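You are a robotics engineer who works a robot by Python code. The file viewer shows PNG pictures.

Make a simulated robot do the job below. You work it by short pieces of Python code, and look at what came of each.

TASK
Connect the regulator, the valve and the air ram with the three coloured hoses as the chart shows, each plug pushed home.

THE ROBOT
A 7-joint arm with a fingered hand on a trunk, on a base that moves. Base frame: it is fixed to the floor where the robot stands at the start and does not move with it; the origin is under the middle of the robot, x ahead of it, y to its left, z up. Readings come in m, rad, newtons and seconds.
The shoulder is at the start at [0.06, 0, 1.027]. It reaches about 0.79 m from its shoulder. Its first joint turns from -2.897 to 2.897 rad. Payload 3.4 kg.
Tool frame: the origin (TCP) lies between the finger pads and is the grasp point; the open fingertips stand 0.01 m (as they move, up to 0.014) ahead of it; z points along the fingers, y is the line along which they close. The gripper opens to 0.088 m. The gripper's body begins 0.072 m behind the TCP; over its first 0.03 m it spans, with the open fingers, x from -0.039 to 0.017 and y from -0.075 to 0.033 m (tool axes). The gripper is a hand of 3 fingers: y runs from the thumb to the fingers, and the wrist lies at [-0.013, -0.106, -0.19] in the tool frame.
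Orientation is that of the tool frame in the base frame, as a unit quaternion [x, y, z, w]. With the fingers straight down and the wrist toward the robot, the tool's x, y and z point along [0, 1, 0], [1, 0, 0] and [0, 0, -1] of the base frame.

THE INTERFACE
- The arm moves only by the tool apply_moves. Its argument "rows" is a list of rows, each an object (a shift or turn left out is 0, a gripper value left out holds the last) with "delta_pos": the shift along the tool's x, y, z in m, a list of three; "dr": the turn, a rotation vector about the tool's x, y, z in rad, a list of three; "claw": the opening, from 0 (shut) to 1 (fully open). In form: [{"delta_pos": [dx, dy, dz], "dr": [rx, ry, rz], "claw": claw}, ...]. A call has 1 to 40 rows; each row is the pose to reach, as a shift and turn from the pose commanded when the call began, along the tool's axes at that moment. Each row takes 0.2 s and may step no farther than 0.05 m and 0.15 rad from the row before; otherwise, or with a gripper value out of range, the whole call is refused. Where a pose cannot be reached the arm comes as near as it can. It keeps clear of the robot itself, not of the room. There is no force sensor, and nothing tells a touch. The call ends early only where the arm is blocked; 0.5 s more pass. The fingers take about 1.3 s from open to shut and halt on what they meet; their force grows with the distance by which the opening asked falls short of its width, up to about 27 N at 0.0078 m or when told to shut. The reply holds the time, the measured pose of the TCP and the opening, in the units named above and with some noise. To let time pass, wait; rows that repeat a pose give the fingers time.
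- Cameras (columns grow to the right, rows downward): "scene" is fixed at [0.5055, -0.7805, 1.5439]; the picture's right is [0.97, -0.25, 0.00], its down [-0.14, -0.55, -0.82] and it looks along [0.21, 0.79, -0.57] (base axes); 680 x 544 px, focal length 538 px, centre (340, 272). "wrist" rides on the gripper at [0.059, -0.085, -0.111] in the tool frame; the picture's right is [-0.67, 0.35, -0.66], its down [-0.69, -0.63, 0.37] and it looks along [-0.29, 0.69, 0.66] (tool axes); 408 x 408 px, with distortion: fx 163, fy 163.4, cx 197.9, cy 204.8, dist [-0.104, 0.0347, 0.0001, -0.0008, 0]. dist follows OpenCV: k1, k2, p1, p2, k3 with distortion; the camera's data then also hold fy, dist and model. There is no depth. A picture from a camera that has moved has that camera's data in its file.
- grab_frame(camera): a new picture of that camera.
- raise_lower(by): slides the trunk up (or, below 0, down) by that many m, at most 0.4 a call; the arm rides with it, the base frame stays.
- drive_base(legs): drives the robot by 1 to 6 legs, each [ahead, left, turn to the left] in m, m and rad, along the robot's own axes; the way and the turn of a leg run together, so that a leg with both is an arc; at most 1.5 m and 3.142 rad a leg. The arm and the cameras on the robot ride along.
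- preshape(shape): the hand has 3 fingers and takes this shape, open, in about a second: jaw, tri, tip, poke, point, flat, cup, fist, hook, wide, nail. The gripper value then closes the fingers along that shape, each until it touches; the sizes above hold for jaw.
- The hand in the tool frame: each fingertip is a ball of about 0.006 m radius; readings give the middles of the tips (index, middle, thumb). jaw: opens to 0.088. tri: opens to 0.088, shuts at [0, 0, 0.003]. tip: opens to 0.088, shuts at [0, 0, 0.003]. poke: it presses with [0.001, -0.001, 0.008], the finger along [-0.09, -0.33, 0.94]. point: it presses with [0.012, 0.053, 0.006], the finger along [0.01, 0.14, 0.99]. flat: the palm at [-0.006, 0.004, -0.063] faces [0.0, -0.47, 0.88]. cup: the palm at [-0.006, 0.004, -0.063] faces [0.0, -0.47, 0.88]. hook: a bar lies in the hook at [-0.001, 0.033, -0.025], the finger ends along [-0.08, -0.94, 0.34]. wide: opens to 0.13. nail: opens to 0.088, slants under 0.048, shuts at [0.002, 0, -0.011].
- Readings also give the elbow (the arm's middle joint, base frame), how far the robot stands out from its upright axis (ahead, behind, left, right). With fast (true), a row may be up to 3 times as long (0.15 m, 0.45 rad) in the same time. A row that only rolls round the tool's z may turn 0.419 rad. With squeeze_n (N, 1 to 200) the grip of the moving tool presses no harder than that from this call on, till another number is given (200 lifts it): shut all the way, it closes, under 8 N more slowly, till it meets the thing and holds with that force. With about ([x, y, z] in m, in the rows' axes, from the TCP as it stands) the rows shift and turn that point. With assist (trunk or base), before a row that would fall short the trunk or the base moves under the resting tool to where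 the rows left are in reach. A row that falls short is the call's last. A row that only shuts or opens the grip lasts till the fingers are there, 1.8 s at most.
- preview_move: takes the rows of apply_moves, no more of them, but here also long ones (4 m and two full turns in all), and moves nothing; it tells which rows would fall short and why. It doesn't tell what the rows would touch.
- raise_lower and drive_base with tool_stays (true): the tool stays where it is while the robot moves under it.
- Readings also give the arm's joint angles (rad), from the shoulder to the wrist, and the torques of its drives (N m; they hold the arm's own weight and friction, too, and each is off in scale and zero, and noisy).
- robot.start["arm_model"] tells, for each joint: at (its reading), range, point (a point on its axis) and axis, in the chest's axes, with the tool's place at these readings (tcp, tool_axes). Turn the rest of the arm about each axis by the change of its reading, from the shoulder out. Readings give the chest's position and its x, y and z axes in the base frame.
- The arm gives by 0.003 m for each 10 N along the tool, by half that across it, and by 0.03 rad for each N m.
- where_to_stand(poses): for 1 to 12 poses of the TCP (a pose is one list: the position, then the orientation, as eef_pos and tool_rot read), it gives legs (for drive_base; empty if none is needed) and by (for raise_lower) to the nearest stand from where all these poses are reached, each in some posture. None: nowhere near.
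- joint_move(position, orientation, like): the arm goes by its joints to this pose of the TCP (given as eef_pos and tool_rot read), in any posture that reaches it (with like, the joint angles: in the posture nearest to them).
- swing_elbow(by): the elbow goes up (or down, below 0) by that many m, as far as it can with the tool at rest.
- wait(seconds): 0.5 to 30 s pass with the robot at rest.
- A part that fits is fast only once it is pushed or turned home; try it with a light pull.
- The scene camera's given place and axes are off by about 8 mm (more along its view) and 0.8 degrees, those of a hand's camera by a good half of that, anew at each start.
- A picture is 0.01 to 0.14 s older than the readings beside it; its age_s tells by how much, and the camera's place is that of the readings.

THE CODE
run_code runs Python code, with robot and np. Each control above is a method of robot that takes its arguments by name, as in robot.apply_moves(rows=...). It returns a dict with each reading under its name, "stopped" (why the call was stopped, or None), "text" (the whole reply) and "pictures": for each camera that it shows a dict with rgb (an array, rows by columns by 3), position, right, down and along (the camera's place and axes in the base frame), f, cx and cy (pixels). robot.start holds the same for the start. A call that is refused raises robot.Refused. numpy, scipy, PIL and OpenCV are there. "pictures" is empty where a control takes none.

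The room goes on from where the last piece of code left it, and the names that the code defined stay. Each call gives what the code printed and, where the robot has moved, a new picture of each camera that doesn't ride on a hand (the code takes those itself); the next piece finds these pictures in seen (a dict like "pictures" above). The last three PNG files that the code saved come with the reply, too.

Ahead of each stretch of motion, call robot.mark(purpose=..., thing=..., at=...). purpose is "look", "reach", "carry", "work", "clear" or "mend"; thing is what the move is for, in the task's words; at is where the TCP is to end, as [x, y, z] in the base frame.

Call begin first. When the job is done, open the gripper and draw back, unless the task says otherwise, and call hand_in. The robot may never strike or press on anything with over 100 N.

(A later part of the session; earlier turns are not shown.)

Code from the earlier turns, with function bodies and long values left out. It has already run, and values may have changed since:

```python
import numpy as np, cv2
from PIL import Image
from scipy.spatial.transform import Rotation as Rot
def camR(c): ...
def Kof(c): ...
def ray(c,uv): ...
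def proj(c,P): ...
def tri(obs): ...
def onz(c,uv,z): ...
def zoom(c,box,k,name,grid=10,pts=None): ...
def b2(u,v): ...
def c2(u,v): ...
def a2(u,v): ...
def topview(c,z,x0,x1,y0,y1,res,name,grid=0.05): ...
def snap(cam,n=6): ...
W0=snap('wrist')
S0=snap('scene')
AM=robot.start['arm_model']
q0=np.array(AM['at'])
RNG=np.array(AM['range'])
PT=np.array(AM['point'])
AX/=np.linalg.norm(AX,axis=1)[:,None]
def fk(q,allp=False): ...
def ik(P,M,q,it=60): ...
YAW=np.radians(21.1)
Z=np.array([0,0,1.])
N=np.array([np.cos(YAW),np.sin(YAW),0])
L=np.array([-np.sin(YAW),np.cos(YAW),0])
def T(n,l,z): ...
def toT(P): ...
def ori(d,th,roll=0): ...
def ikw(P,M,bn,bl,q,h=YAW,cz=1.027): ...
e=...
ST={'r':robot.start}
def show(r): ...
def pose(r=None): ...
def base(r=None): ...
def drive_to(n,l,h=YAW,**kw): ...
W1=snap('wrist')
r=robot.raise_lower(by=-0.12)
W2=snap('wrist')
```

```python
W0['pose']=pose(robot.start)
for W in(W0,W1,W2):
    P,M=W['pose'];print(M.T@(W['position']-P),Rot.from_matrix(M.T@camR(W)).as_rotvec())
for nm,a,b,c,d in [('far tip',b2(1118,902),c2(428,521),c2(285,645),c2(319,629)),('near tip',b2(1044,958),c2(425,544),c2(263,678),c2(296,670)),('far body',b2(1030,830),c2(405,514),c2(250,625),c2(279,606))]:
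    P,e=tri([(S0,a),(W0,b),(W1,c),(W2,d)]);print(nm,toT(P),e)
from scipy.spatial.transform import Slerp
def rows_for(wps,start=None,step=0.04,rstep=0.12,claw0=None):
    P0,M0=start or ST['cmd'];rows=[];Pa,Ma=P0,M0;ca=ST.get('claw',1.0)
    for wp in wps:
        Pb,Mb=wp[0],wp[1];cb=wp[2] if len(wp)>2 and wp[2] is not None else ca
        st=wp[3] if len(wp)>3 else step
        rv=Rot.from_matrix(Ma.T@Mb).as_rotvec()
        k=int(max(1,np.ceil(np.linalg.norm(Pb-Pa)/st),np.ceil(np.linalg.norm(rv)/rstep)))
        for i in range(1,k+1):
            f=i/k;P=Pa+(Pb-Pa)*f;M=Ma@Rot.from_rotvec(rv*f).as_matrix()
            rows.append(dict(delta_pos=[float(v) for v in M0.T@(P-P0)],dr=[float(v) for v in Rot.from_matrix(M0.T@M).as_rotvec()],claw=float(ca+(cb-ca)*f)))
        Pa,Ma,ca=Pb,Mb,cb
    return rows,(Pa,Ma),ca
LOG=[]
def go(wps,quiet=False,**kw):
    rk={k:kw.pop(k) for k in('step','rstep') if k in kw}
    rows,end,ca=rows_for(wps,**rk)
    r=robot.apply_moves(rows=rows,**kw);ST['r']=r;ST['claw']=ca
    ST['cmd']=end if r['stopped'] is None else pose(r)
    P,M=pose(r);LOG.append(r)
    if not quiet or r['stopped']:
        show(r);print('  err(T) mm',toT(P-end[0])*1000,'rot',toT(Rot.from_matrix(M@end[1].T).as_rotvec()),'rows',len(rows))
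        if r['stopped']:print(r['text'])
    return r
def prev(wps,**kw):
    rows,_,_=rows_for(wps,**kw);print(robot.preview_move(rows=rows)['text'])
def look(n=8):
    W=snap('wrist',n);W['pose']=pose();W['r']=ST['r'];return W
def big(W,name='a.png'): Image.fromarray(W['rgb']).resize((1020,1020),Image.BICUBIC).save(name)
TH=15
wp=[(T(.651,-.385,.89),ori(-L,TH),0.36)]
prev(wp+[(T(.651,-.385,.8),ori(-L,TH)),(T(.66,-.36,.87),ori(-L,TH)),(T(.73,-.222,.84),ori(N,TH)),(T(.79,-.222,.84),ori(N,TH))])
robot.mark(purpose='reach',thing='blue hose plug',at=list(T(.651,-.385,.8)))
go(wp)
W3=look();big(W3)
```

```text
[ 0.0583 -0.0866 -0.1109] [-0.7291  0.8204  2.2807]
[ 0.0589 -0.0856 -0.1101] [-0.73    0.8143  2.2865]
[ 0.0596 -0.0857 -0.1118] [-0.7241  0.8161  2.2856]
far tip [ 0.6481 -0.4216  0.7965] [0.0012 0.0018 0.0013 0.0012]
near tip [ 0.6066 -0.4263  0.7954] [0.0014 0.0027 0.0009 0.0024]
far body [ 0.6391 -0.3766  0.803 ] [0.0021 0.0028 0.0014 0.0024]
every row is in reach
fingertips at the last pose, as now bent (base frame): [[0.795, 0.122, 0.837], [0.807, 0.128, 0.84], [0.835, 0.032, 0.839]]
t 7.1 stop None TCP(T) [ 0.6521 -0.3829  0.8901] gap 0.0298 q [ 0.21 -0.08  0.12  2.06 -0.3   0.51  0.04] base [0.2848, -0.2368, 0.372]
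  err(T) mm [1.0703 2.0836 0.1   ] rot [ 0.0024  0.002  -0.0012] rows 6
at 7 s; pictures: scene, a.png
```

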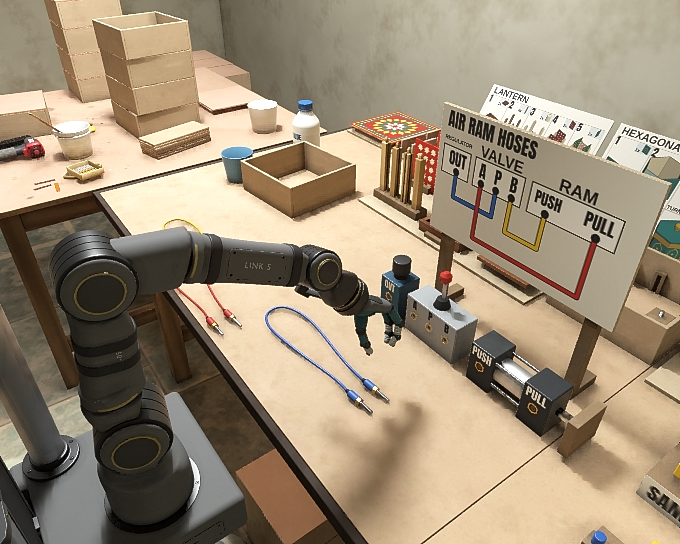

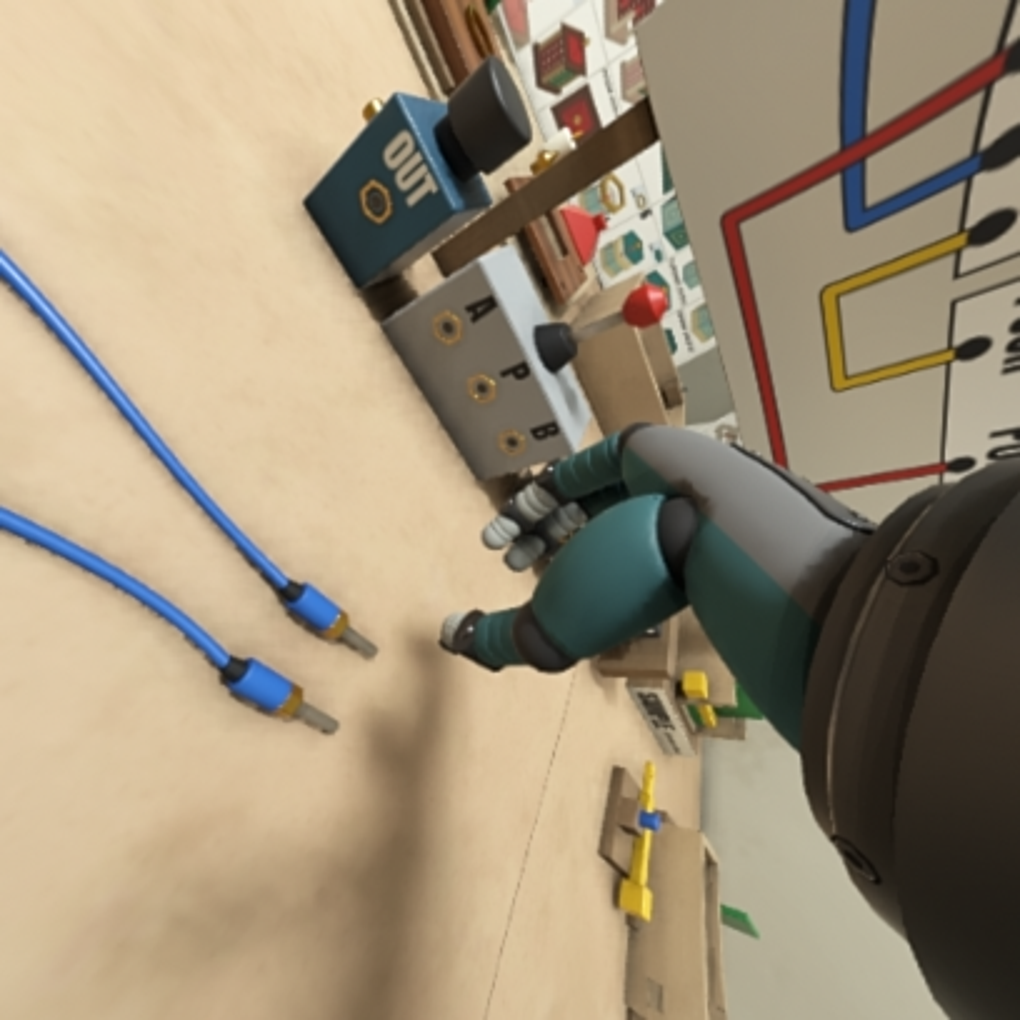

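```python
print(W1['position'],W2['position'],W1['along'],W2['along'],W1['sd'],W3['sd'])
print(ST['r']['fingertips'])
W3=look(16)
zoom(W3,(75,215,165,305),12,'a.png')
zoom(W3,(115,30,235,200),7,'b.png')
S3=snap('scene',4)
zoom(S3,(335,320,415,425),10,'c.png')
```

```text
[ 0.6013 -0.1436  1.3205] [ 0.6017 -0.1443  1.2015] [ 0.7521 -0.0144 -0.6588] [ 0.7521 -0.0127 -0.6588] [0. 0. 0.] [0. 0. 0.]
[[0.0054, 0.0213, 0.0038], [-0.009, 0.0224, 0.0032], [0.0003, -0.0232, 0.0033]]
at 7 s; pictures: a.png, b.png, c.png
```

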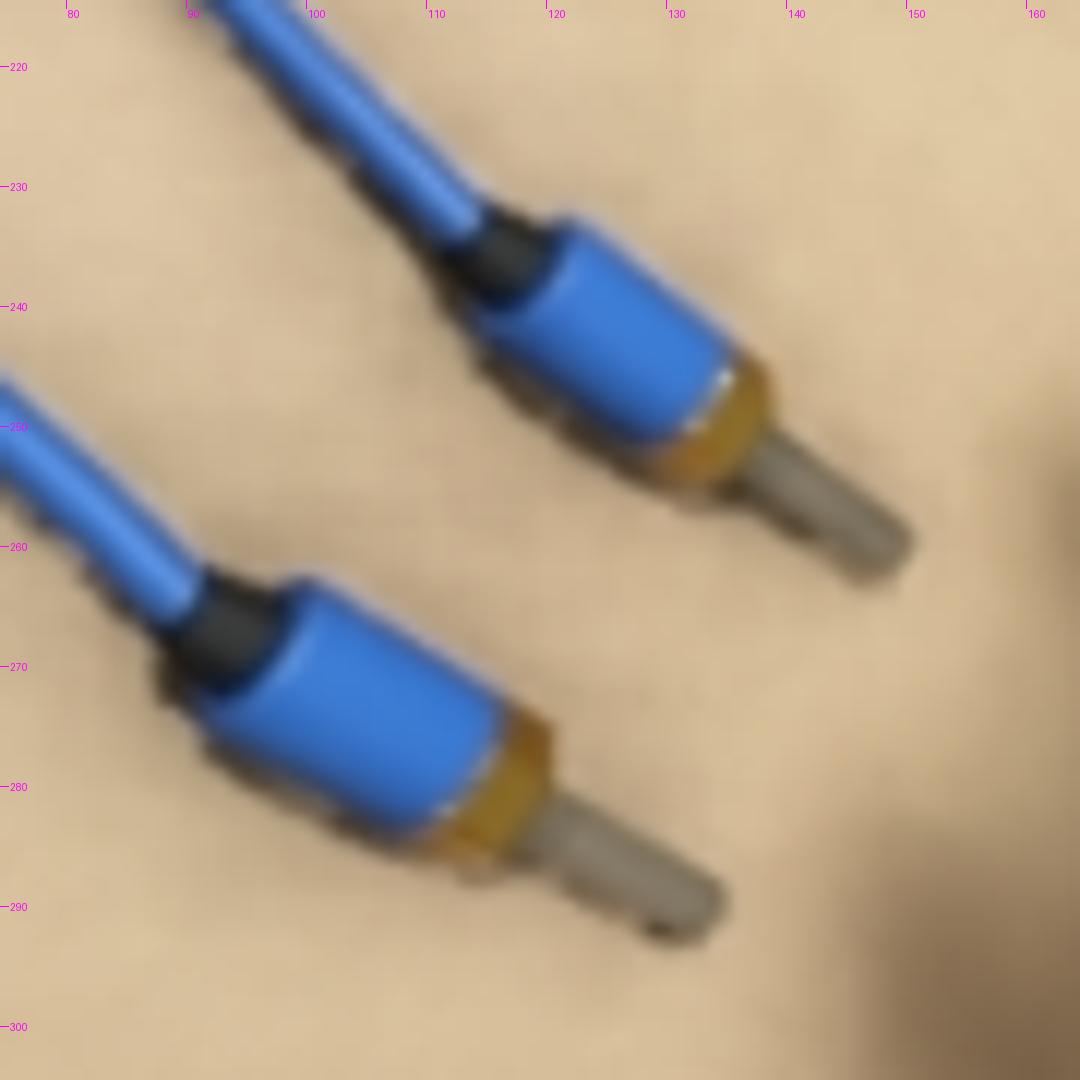

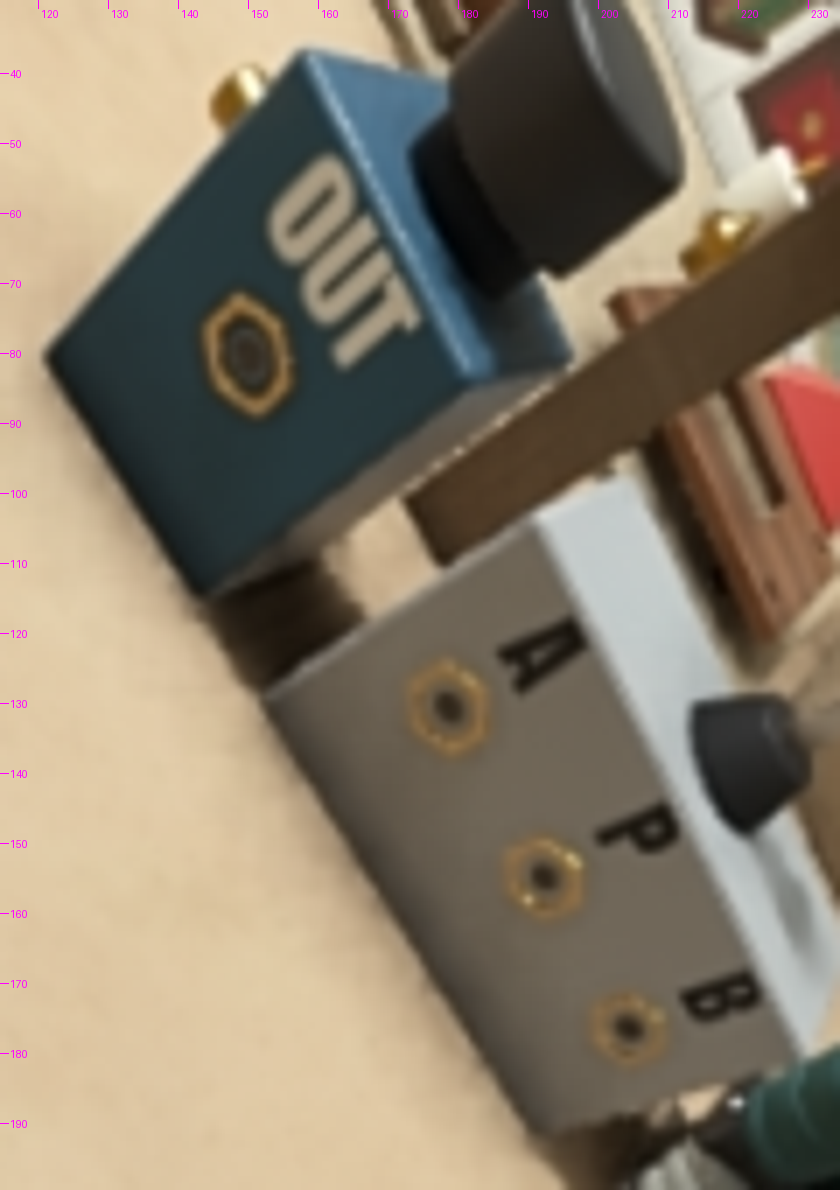

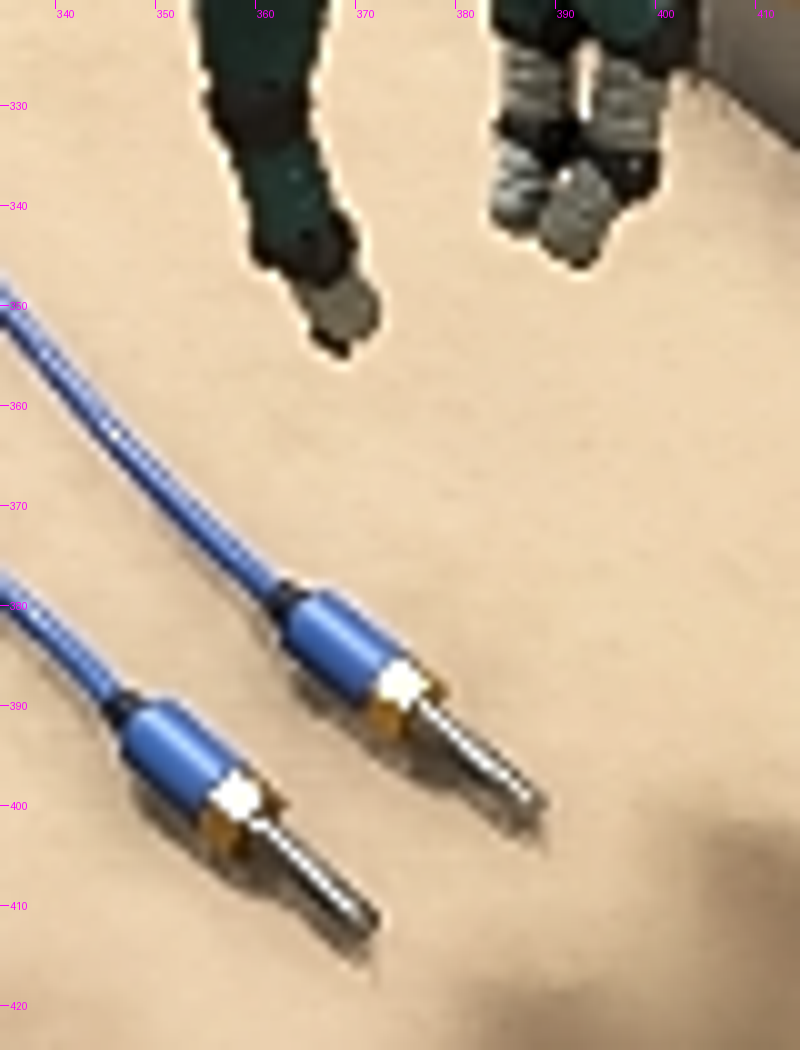

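```python
def projv(c,P):
    P=np.asarray(P,float);Xc=(P-np.array(c['position']))@(c['R'] if 'R' in c else camR(c))
    x=Xc[...,0]/Xc[...,2];y=Xc[...,1]/Xc[...,2]
    if 'dist' in c:
        k1,k2,p1,p2,k3=c['dist'];r2=x*x+y*y;g=1+k1*r2+k2*r2*r2
        x,y=x*g+2*p1*x*y+p2*(r2+2*x*x),y*g+p1*(r2+2*y*y)+2*p2*x*y
    u=(x*c['f']+c['cx']);v=(y*c.get('fy',c['f'])+c['cy'])
    u=np.where(Xc[...,2]>0,u,-99)
    return np.stack([u,v],-1)
def patch(c,P,a,b,ha,hb,res):
    # picture of plane through P; a = right, b = down
    A=np.arange(-round(ha/res),round(ha/res)+1)*res;B=np.arange(-round(hb/res),round(hb/res)+1)*res
    G=P+A[None,:,None]*a+B[:,None,None]*b
    uv=projv(c,G).astype('f4')
    return cv2.remap(c['rgb'],uv[...,0],uv[...,1],cv2.INTER_CUBIC)
ims=[patch(c,T(.81,-.41,.845),-L,-Z,.25,.06,.0004) for c in(S0,W0,W2,W3)]
Image.fromarray(np.vstack(ims)).save('a.png')
ims=[patch(c,T(.92,-.42,1.10),-L,-Z,.24,.16,.0008) for c in(S0,W0,W1,W2,W3,W3)]
Image.fromarray(np.vstack([np.hstack(ims[i:i+2]) for i in(0,2,4)])).save('b.png')
```

```text
at 7 s; pictures: a.png, b.png
```

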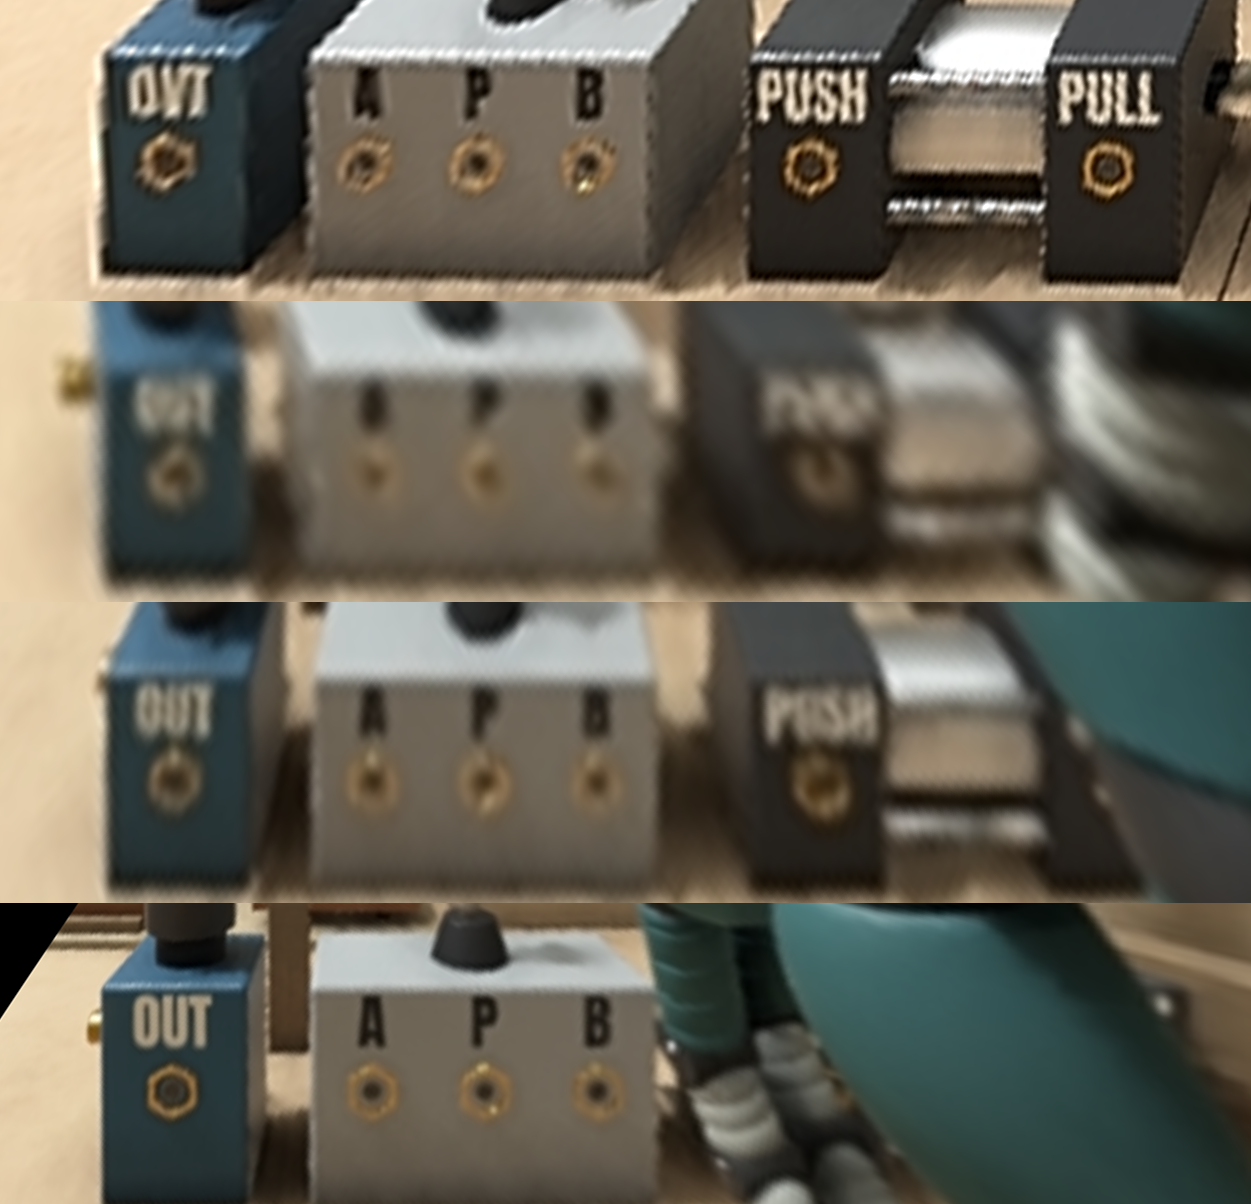

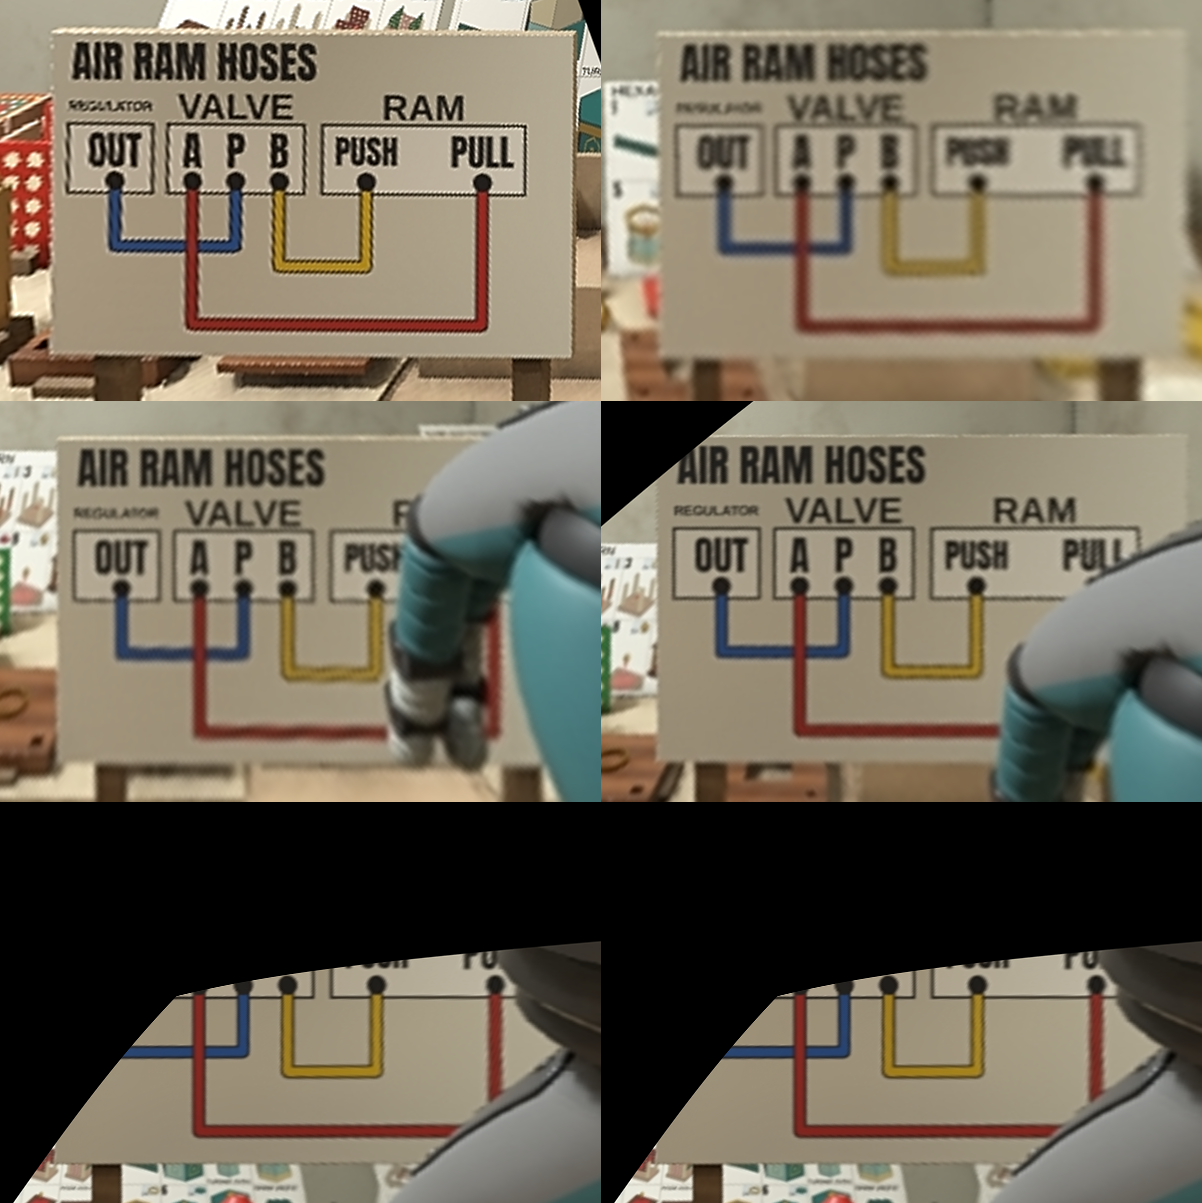

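```python
from scipy.optimize import least_squares
from scipy.ndimage import gaussian_filter
FE={}
def addf(name,ref,P,h,res,sym=False):
    FE[name]=dict(P=np.array(P),h=h,res=res,sym=sym,tpl=patch(ref,np.array(P),-L,-Z,h,h,res).astype('f4'))
def chP(u,v): return T(.92,-.42,1.10)+(u-300)*.0008*(-L)+(v-200)*.0008*(-Z)
for nm,(u,v) in dict(dOUT=(114,181),dA=(192,181),dP=(236,181),dB=(279,181),dPUSH=(366,181),dPULL=(482,181),bl=(114,246),br=(236,246),yl=(279,266),yr=(366,266),rl=(192,324),rr=(482,324),tAIR=(100,62),tHOS=(285,62),tVAL=(236,107),tRAM=(422,107)).items():
    addf(nm,S0,chP(u,v),0.02,0.0004)
def faP(u,v): return T(.81,-.41,.845)+(u-625)*.0004*(-L)+(v-150)*.0004*(-Z)
for nm,(u,v) in dict(OUT=(171,189),A=(372,189),P=(485,189),B=(597,189)).items(): addf(nm,W3,faP(u,v),0.013,0.0002,True)
for nm,(u,v) in dict(lOUT=(171,118),lA=(372,120),lP=(485,120),lB=(597,120)).items(): addf(nm,W3,faP(u,v),0.012,0.0002)
for nm,(u,v) in dict(PUSH=(810,168),PULL=(1107,169)).items(): addf(nm,S0,faP(u,v),0.013,0.0002,True)
for nm,(u,v) in dict(lPUSH=(810,97),lPULL=(1107,97)).items(): addf(nm,S0,faP(u,v),0.015,0.0002)
def subpk(m):
    j,i=np.unravel_index(m.argmax(),m.shape)
    if not(0<i<m.shape[1]-1 and 0<j<m.shape[0]-1): return None
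    fx=(m[j,i-1]-m[j,i+1])/(2*(m[j,i-1]-2*m[j,i]+m[j,i+1]));fy=(m[j-1,i]-m[j+1,i])/(2*(m[j-1,i]-2*m[j,i]+m[j+1,i]))
    return i+fx-(m.shape[1]-1)/2,j+fy-(m.shape[0]-1)/2,m[j,i]
def match(c,nm,search=0.009,thr=0.75):
    f=FE[nm];P=f['P'];res=f['res'];h=f['h']
    cs=projv(c,np.array([P+a*h*L+b*h*Z for a in(-1,1) for b in(-1,1)]));H,Wd=c['rgb'].shape[:2]
    if cs.min()<1 or cs[:,0].max()>Wd-2 or cs[:,1].max()>H-2:return None
    im=patch(c,P,-L,-Z,h+search,h+search,res).astype('f4')
    px=np.linalg.norm(P-c['position'])/c['f']/res
    tp=gaussian_filter(f['tpl'],(px*.5,px*.5,0))
    r=subpk(cv2.matchTemplate(im,tp,cv2.TM_CCOEFF_NORMED))
    if r is None or r[2]<thr:return None
    Q=P-r[0]*res*L-r[1]*res*Z
    if f['sym']:
        for _ in range(2):
            im=patch(c,Q,-L,-Z,h+.002,h+.002,res).astype('f4');im=np.minimum(im,np.percentile(im,96,axis=(0,1))).astype('f4');k=round(.002/res)
            r2=subpk(cv2.matchTemplate(im,np.ascontiguousarray(im[k:-k,k:-k][::-1,::-1]),cv2.TM_CCOEFF_NORMED))
            if r2 is None or r2[2]<0.6:return None
            Q=Q-r2[0]/2*res*L-r2[1]/2*res*Z
    return projv(c,Q),r[2]
VIEWS={'S':S0,'W0':W0,'W1':W1,'W2':W2,'W3':W3}
OBS={}
def observe(vn,cam=None,**kw):
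    c=cam or VIEWS[vn];got=[]
    for nm in FE:
        OBS.pop((vn,nm),None)
        m=match(c,nm,**kw)
        if m: OBS[(vn,nm)]=m[0];got.append(nm)
    print(vn,len(got),got)
for vn in VIEWS: observe(vn,search=0.012)
# nominal mount = mean of given camera relative to tool
MP=np.array([0.059,-0.0855,-0.111])
MR=Rot.from_matrix([W['pose'][1].T@camR(W) for W in(W0,W1,W2,W3)]).mean().as_matrix()
print(np.mean([W['pose'][1].T@(W['position']-W['pose'][0]) for W in(W0,W1,W2,W3)],0),MR.T)
```

```text
S 25 ['dOUT', 'dA', 'dP', 'dB', 'dPUSH', 'dPULL', 'bl', 'br', 'yl', 'yr', 'rl', 'rr', 'tAIR', 'tHOS', 'tVAL', 'tRAM', 'OUT', 'lOUT', 'lA', 'lP', 'lB', 'PUSH', 'PULL', 'lPUSH', 'lPULL']
W0 22 ['dOUT', 'dA', 'dP', 'dB', 'dPUSH', 'dPULL', 'bl', 'br', 'yl', 'yr', 'rl', 'rr', 'tAIR', 'tHOS', 'tVAL', 'tRAM', 'OUT', 'lOUT', 'lA', 'lP', 'lB', 'lPUSH']
W1 22 ['dOUT', 'dA', 'dP', 'dB', 'dPUSH', 'bl', 'br', 'yl', 'rl', 'tAIR', 'tHOS', 'tVAL', 'OUT', 'A', 'P', 'B', 'lOUT', 'lA', 'lP', 'lB', 'lPUSH', 'lPULL']
W2 22 ['dOUT', 'dA', 'dP', 'dB', 'dPUSH', 'bl', 'br', 'yl', 'yr', 'rl', 'tHOS', 'tVAL', 'tRAM', 'OUT', 'A', 'P', 'B', 'lOUT', 'lA', 'lP', 'lB', 'lPUSH']
W3 13 ['dPULL', 'br', 'yl', 'yr', 'rl', 'OUT', 'A', 'P', 'B', 'lOUT', 'lA', 'lP', 'lB']
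[ 0.0587 -0.0861 -0.1105] [[-0.6699  0.3476 -0.656 ]
 [-0.6847 -0.6308  0.365 ]
 [-0.2869  0.6937  0.6606]]
at 7 s; pictures: none, as the robot has not moved
```

```python
def toolmeas(W):
    P,M=W['pose'];Mc=camR(W)@MR.T
    Mm=Rot.from_matrix([M,Mc]).mean().as_matrix()
    Pc=W['position']-Mm@MP
    return (P+Pc)/2,Mm
CAL=dict(w=np.zeros(6),s=np.zeros(6),v={})
def mkcam(c,pos,R):
    d={k:c[k] for k in('rgb','f','cx','cy','fy','dist') if k in c}
    d.update(position=pos,R=R,right=R[:,0],down=R[:,1],along=R[:,2]);return d
def toolof(W,dv=None):
    if 'tm' not in W:W['tm']=toolmeas(W)
    P,M=W['tm']
    if dv is not None: P=P+dv[:3];M=Rot.from_rotvec(dv[3:]).as_matrix()@M
    return P,M
def wcam(W,dv=None,w=None):
    w=CAL['w'] if w is None else w;P,M=toolof(W,dv)
    return mkcam(W,P+M@(MP+w[:3]),M@Rot.from_rotvec(w[3:]).as_matrix()@MR)
def scam(S,sv=None):
    sv=CAL['s'] if sv is None else sv
    return mkcam(S,S0['position']+sv[:3],Rot.from_rotvec(sv[3:]).as_matrix()@camR(S0))
def cam(vn): return scam(VIEWS[vn]) if vn[0]=='S' else wcam(VIEWS[vn],CAL['v'].get(vn))
XF={}   # extra free points
TOBS=[] # (tool point, pixel, sigma) in wrist picture
def BA(verbose=True):
    wn=[v for v in VIEWS if v[0]!='S'];fn=list(FE)+list(XF);fi={n:i for i,n in enumerate(fn)}
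    x0=np.r_[CAL['w'],CAL['s'],np.concatenate([CAL['v'].get(v,np.zeros(6)) for v in wn]),np.concatenate([FE[n]['P'] if n in FE else XF[n] for n in fn])]
    ob={v:([fi[k[1]] for k in OBS if k[0]==v],np.array([OBS[k] for k in OBS if k[0]==v])) for v in VIEWS}
    o=12+6*len(wn)
    ch=[fi[n] for n in list(FE)[:16]];po=[fi[n] for n in('OUT','A','P','B','PUSH','PULL')]
    def res(x,det=False):
        F=x[o:].reshape(-1,3);out=[];D={}
        for v in VIEWS:
            if not len(ob[v][0]):continue
            c=scam(VIEWS[v],x[6:12]) if v[0]=='S' else wcam(VIEWS[v],x[12+6*wn.index(v):18+6*wn.index(v)],x[:6])
            e=projv(c,F[ob[v][0]])-ob[v][1];D[v]=e;out.append(e.ravel()/0.15)
        if TOBS:
            c=mkcam(W0,MP+x[:3],Rot.from_rotvec(x[3:6]).as_matrix()@MR)
            for p_,uv,sg in TOBS: out.append((projv(c,np.array(p_))-uv)/sg)
        if det:return D
        out+=[x[:3]/.003,x[3:6]/.006,x[6:9]/.008,x[9:12]/.012,(x[12:o].reshape(-1,6)/np.array([.0004]*3+[.0015]*3)).ravel(),(x[o:]-x0[o:])/.05]
        out.append((F[po,2]-F[po,2].mean())/.0002)
        return np.concatenate(out)
    sol=least_squares(res,x0,loss='soft_l1',f_scale=2.0,x_scale=1e-3,max_nfev=30)
    x=sol.x;CAL['w']=x[:6];CAL['s']=x[6:12]
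    for i,v in enumerate(wn):CAL['v'][v]=x[12+6*i:18+6*i]
    F=x[o:].reshape(-1,3)
    for n in fn:
        if n in FE:FE[n]['P']=F[fi[n]]
        else: XF[n]=F[fi[n]]
    D=res(x,True)
    if verbose:
        sd=np.sqrt(np.diag(np.linalg.inv(sol.jac.T@sol.jac)))
        print('mount',x[:6],'sd',sd[:6]);print('scene',x[6:12])
        for v in D:
            e=np.linalg.norm(D[v],axis=1)
            if verbose==True or v in list(VIEWS)[-3:]: print(v,len(e),'med %.2f'%np.median(e),[(fn[i],round(k,1)) for i,k in zip(ob[v][0],e) if k>.6],CAL['v'].get(v,np.zeros(1))*1000)
        for n in('OUT','A','P','B','PUSH','PULL'):print(n,toT(FE[n]['P']))
    for v in D:
        for i,e in zip(ob[v][0],D[v]):
            if np.linalg.norm(e)>1.2: OBS.pop((v,fn[i]))
BA()
for vn in VIEWS: observe(vn,cam(vn),search=0.004)
BA()
print(toT(np.array([FE[n]['P'] for n in FE])))
def toolcam(W): return mkcam(W,MP+CAL['w'][:3],Rot.from_rotvec(CAL['w'][3:]).as_matrix()@MR)
def circ(c,P,r,k=16):
    d=P-c['position'];d/=np.linalg.norm(d);a=np.cross(d,[0.3,.2,1]);a/=np.linalg.norm(a);b=np.cross(d,a)
    return [projv(c,P+r*(np.cos(t)*a+np.sin(t)*b)) for t in np.linspace(0,2*np.pi,k,endpoint=False)]
tc=toolcam(W3)
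zoom(W3,(160,180,250,280),10,'a.png',pts=sum([circ(tc,np.array(f),.006) for f in W3['r']['fingertips']],[]))
zoom(W0,(150,175,250,305),8,'b.png',pts=sum([circ(tc,np.array(f),.006) for f in robot.start['fingertips']],[]))
```

```text
mount [-0.0001  0.001   0.0009  0.005   0.0002 -0.002 ] sd [0.0018 0.0022 0.0023 0.0018 0.0025 0.0034]
scene [-0.0061 -0.0043 -0.0013 -0.006  -0.0038 -0.0017]
S 25 med 0.02 [] [0.]
W0 22 med 0.05 [] [ 0.0017  0.0098 -0.007  -0.5892 -0.0834  0.2679]
W1 22 med 0.04 [] [-0.0448 -0.1663  0.1046 -0.1889  0.2347 -0.3238]
W2 22 med 0.04 [] [ 0.0187  0.272  -0.1568  0.1697  0.7251  0.7971]
W3 13 med 0.04 [] [ 0.0397 -0.0876  0.0685  0.4714 -0.5145 -0.4588]
OUT [ 0.8104 -0.2286  0.8292]
A [ 0.8105 -0.3086  0.8291]
P [ 0.8105 -0.3535  0.8291]
B [ 0.8101 -0.3983  0.8292]
PUSH [ 0.8095 -0.4885  0.8291]
PULL [ 0.8093 -0.6084  0.8291]
S 26 ['dOUT', 'dA', 'dP', 'dB', 'dPUSH', 'dPULL', 'bl', 'br', 'yl', 'yr', 'rl', 'rr', 'tAIR', 'tHOS', 'tVAL', 'tRAM', 'OUT', 'P', 'lOUT', 'lA', 'lP', 'lB', 'PUSH', 'PULL', 'lPUSH', 'lPULL']
W0 22 ['dOUT', 'dA', 'dP', 'dB', 'dPUSH', 'dPULL', 'bl', 'br', 'yl', 'yr', 'rl', 'rr', 'tAIR', 'tHOS', 'tVAL', 'tRAM', 'OUT', 'lOUT', 'lA', 'lP', 'lB', 'lPUSH']
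W1 22 ['dOUT', 'dA', 'dP', 'dB', 'dPUSH', 'bl', 'br', 'yl', 'rl', 'tAIR', 'tHOS', 'tVAL', 'OUT', 'A', 'P', 'B', 'lOUT', 'lA', 'lP', 'lB', 'lPUSH', 'lPULL']
W2 22 ['dOUT', 'dA', 'dP', 'dB', 'dPUSH', 'bl', 'br', 'yl', 'yr', 'rl', 'tHOS', 'tVAL', 'tRAM', 'OUT', 'A', 'P', 'B', 'lOUT', 'lA', 'lP', 'lB', 'lPUSH']
W3 13 ['dPULL', 'br', 'yl', 'yr', 'rl', 'OUT', 'A', 'P', 'B', 'lOUT', 'lA', 'lP', 'lB']
mount [-0.0002  0.0009  0.001   0.005   0.0004 -0.0017] sd [0.0018 0.0022 0.0023 0.0017 0.0025 0.0033]
scene [-0.0065 -0.0043 -0.0015 -0.0059 -0.0039 -0.0022]
S 26 med 0.02 [] [0.]
W0 22 med 0.05 [] [ 0.012   0.011  -0.0075 -0.5578 -0.12    0.2659]
W1 22 med 0.04 [] [-0.042  -0.1897  0.1083 -0.1845  0.2465 -0.342 ]
W2 22 med 0.03 [] [ 0.023   0.2678 -0.1558  0.1887  0.7742  0.7736]
W3 13 med 0.04 [] [ 0.0224 -0.07    0.0572  0.415  -0.5412 -0.4312]
OUT [ 0.8103 -0.2286  0.8291]
A [ 0.8103 -0.3086  0.8291]
P [ 0.8101 -0.3535  0.8291]
B [ 0.8099 -0.3984  0.8291]
PUSH [ 0.8093 -0.4886  0.8291]
PULL [ 0.8091 -0.6085  0.8291]
[[ 0.9162 -0.2758  1.1092]
 [ 0.9163 -0.3382  1.1096]
 [ 0.9161 -0.3736  1.1099]
 [ 0.9161 -0.408   1.1101]
 [ 0.9158 -0.4779  1.1106]
 [ 0.9158 -0.5708  1.1112]
 [ 0.9164 -0.276   1.0572]
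 [ 0.9163 -0.3738  1.0576]
 [ 0.9163 -0.4084  1.0419]
 [ 0.916  -0.4783  1.0423]
 [ 0.9166 -0.3389  0.9949]
 [ 0.9163 -0.5715  0.9962]
 [ 0.916  -0.264   1.2046]
 [ 0.9158 -0.4124  1.2056]
 [ 0.916  -0.3732  1.1692]
 [ 0.9155 -0.5225  1.1703]
 [ 0.8103 -0.2286  0.8291]
 [ 0.8103 -0.3086  0.8291]
 [ 0.8101 -0.3535  0.8291]
 [ 0.8099 -0.3984  0.8291]
 [ 0.8112 -0.2283  0.8566]
 [ 0.8106 -0.3087  0.856 ]
 [ 0.8105 -0.3538  0.856 ]
 [ 0.8104 -0.3984  0.856 ]
 [ 0.8093 -0.4886  0.8291]
 [ 0.8091 -0.6085  0.8291]
 [ 0.8102 -0.4878  0.8564]
 [ 0.8098 -0.6077  0.8571]]
at 7 s; pictures: a.png, b.png
```

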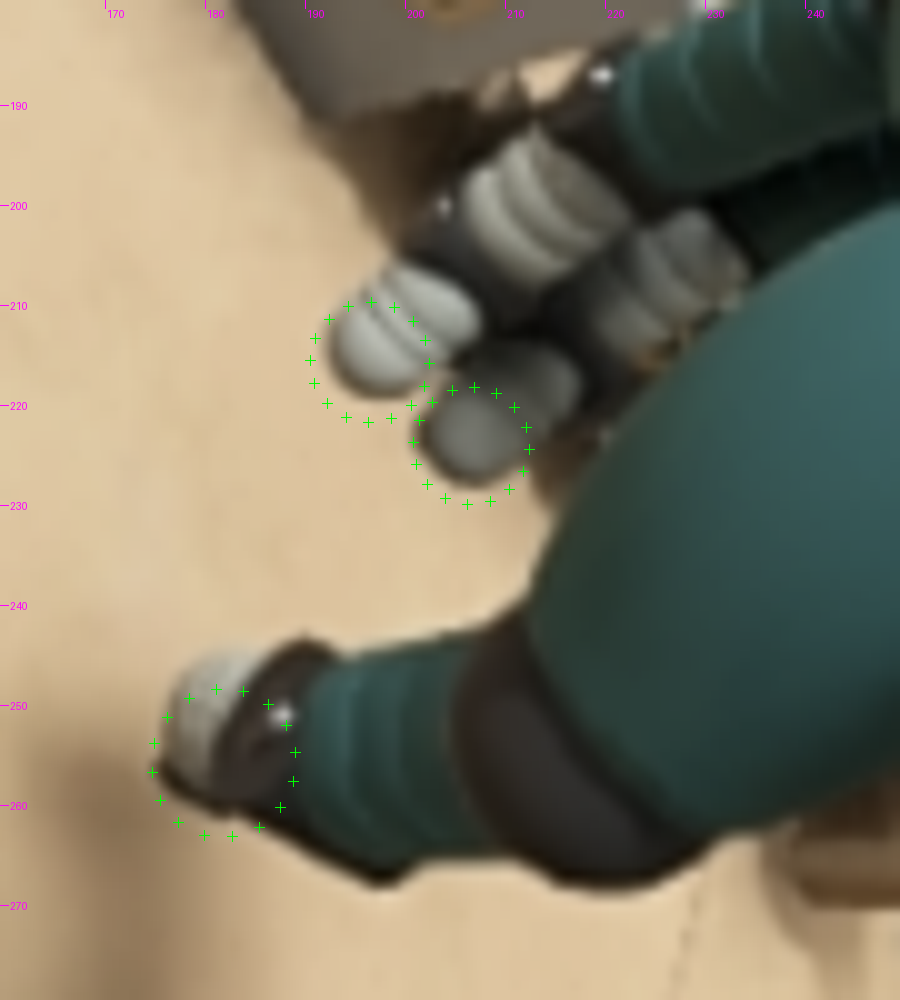

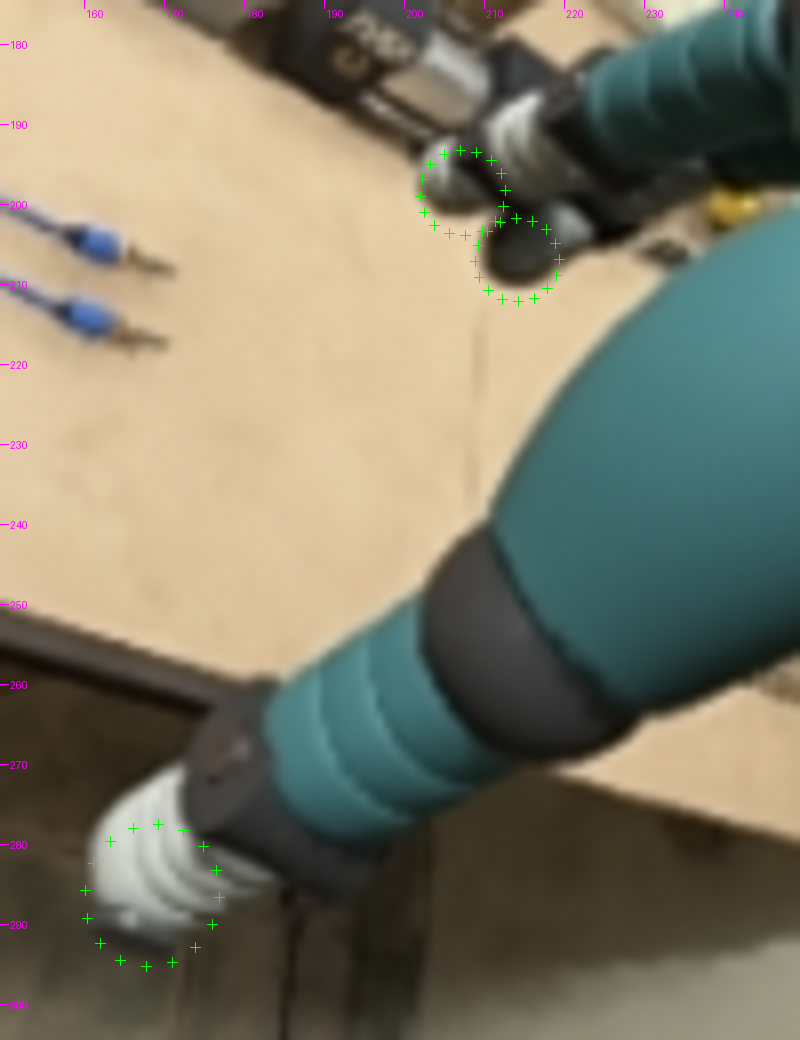

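```python
f3=W3['r']['fingertips'];f0=robot.start['fingertips']
TOBS[:]=[(f3[0],np.array([197.8,213.6]),.6),(f3[1],np.array([206.6,222.6]),.5),(f3[2],np.array([182.,252.5]),1.2),(f0[0],np.array([207,196.2]),.6),(f0[1],np.array([214.2,205.3]),.5),(f0[2],np.array([168.5,283.5]),1.2)]
BA()
cS=cam('S');c3=cam('W3');cW2=cam('W2')
def onn(c,uv,n):
    o,d=ray(c,uv);return o+d*(n-o@N)/(d@N)
nf=FE['lA']['P']@N
print('bottom corners',[toT(onn(c3,uv,nf)) for uv in[(120.5,80.5),(143.5,115.3),(151.7,129.3),(191.5,191.6)]])
print('top',[toT(onn(c3,uv,nf)) for uv in[(158,37),(182,83.5),(191,104.5)]])
ims=[patch(c,T(.62,-.385,.7925),-L,-N,.07,.045,.00012) for c in(c3,)]
Image.fromarray(np.vstack(ims)).save('a.png')
ims=[patch(c,T(.62,-.385,.7925),-L,-N,.07,.045,.00012) for c in(scam(S3),)]
Image.fromarray(np.vstack(ims)).save('b.png')
for nm,a,b in [('far tip',(388.3,399.9),(148.6,261)),('near tip',(371.6,411.5),(132.5,290.6)),('far boot',(361.8,378.9),(113.2,233.6)),('near boot',(345.5,389.3),(89.7,264.8))]:
    P,e=tri([(cS,a),(c3,b)]);print(nm,toT(P),e)
```

```text
mount [-0.0012 -0.0007  0.0016  0.0046  0.0001 -0.0012] sd [0.0007 0.0008 0.001  0.0017 0.0022 0.0028]
scene [-0.0079 -0.0057 -0.0018 -0.0062 -0.0041 -0.0026]
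S 26 med 0.02 [] [0.]
W0 22 med 0.05 [] [ 0.1387 -0.0376 -0.0295 -0.6247 -0.3945 -0.0917]
W1 22 med 0.04 [] [-0.1085 -0.1787  0.1992 -0.1305  0.2438 -0.1504]
W2 22 med 0.03 [] [-0.029   0.2717 -0.0925  0.2475  0.6481  0.9   ]
W3 13 med 0.04 [] [ 0.0193 -0.0287 -0.0669  0.3234 -0.1985 -0.437 ]
OUT [ 0.8089 -0.2299  0.8287]
A [ 0.8089 -0.3099  0.8287]
P [ 0.8086 -0.3548  0.8287]
B [ 0.8084 -0.3997  0.8287]
PUSH [ 0.8078 -0.4898  0.8287]
PULL [ 0.8076 -0.6098  0.8287]
bottom corners [array([ 0.8091, -0.2021,  0.7817]), array([ 0.8091, -0.2604,  0.7835]), array([ 0.8091, -0.2855,  0.7823]), array([ 0.8091, -0.4228,  0.7834])]
top [array([ 0.8091, -0.2024,  0.87  ]), array([ 0.8091, -0.2588,  0.8708]), array([ 0.8091, -0.2873,  0.8686])]
far tip [ 0.6464 -0.4258  0.7846] [0.001 0.001]
near tip [ 0.6047 -0.4291  0.7849] [0.001 0.001]
far boot [ 0.6369 -0.3602  0.7897] [0. 0.]
near boot [ 0.5966 -0.3636  0.7901] [0.0004 0.0004]
at 7 s; pictures: a.png, b.png
```

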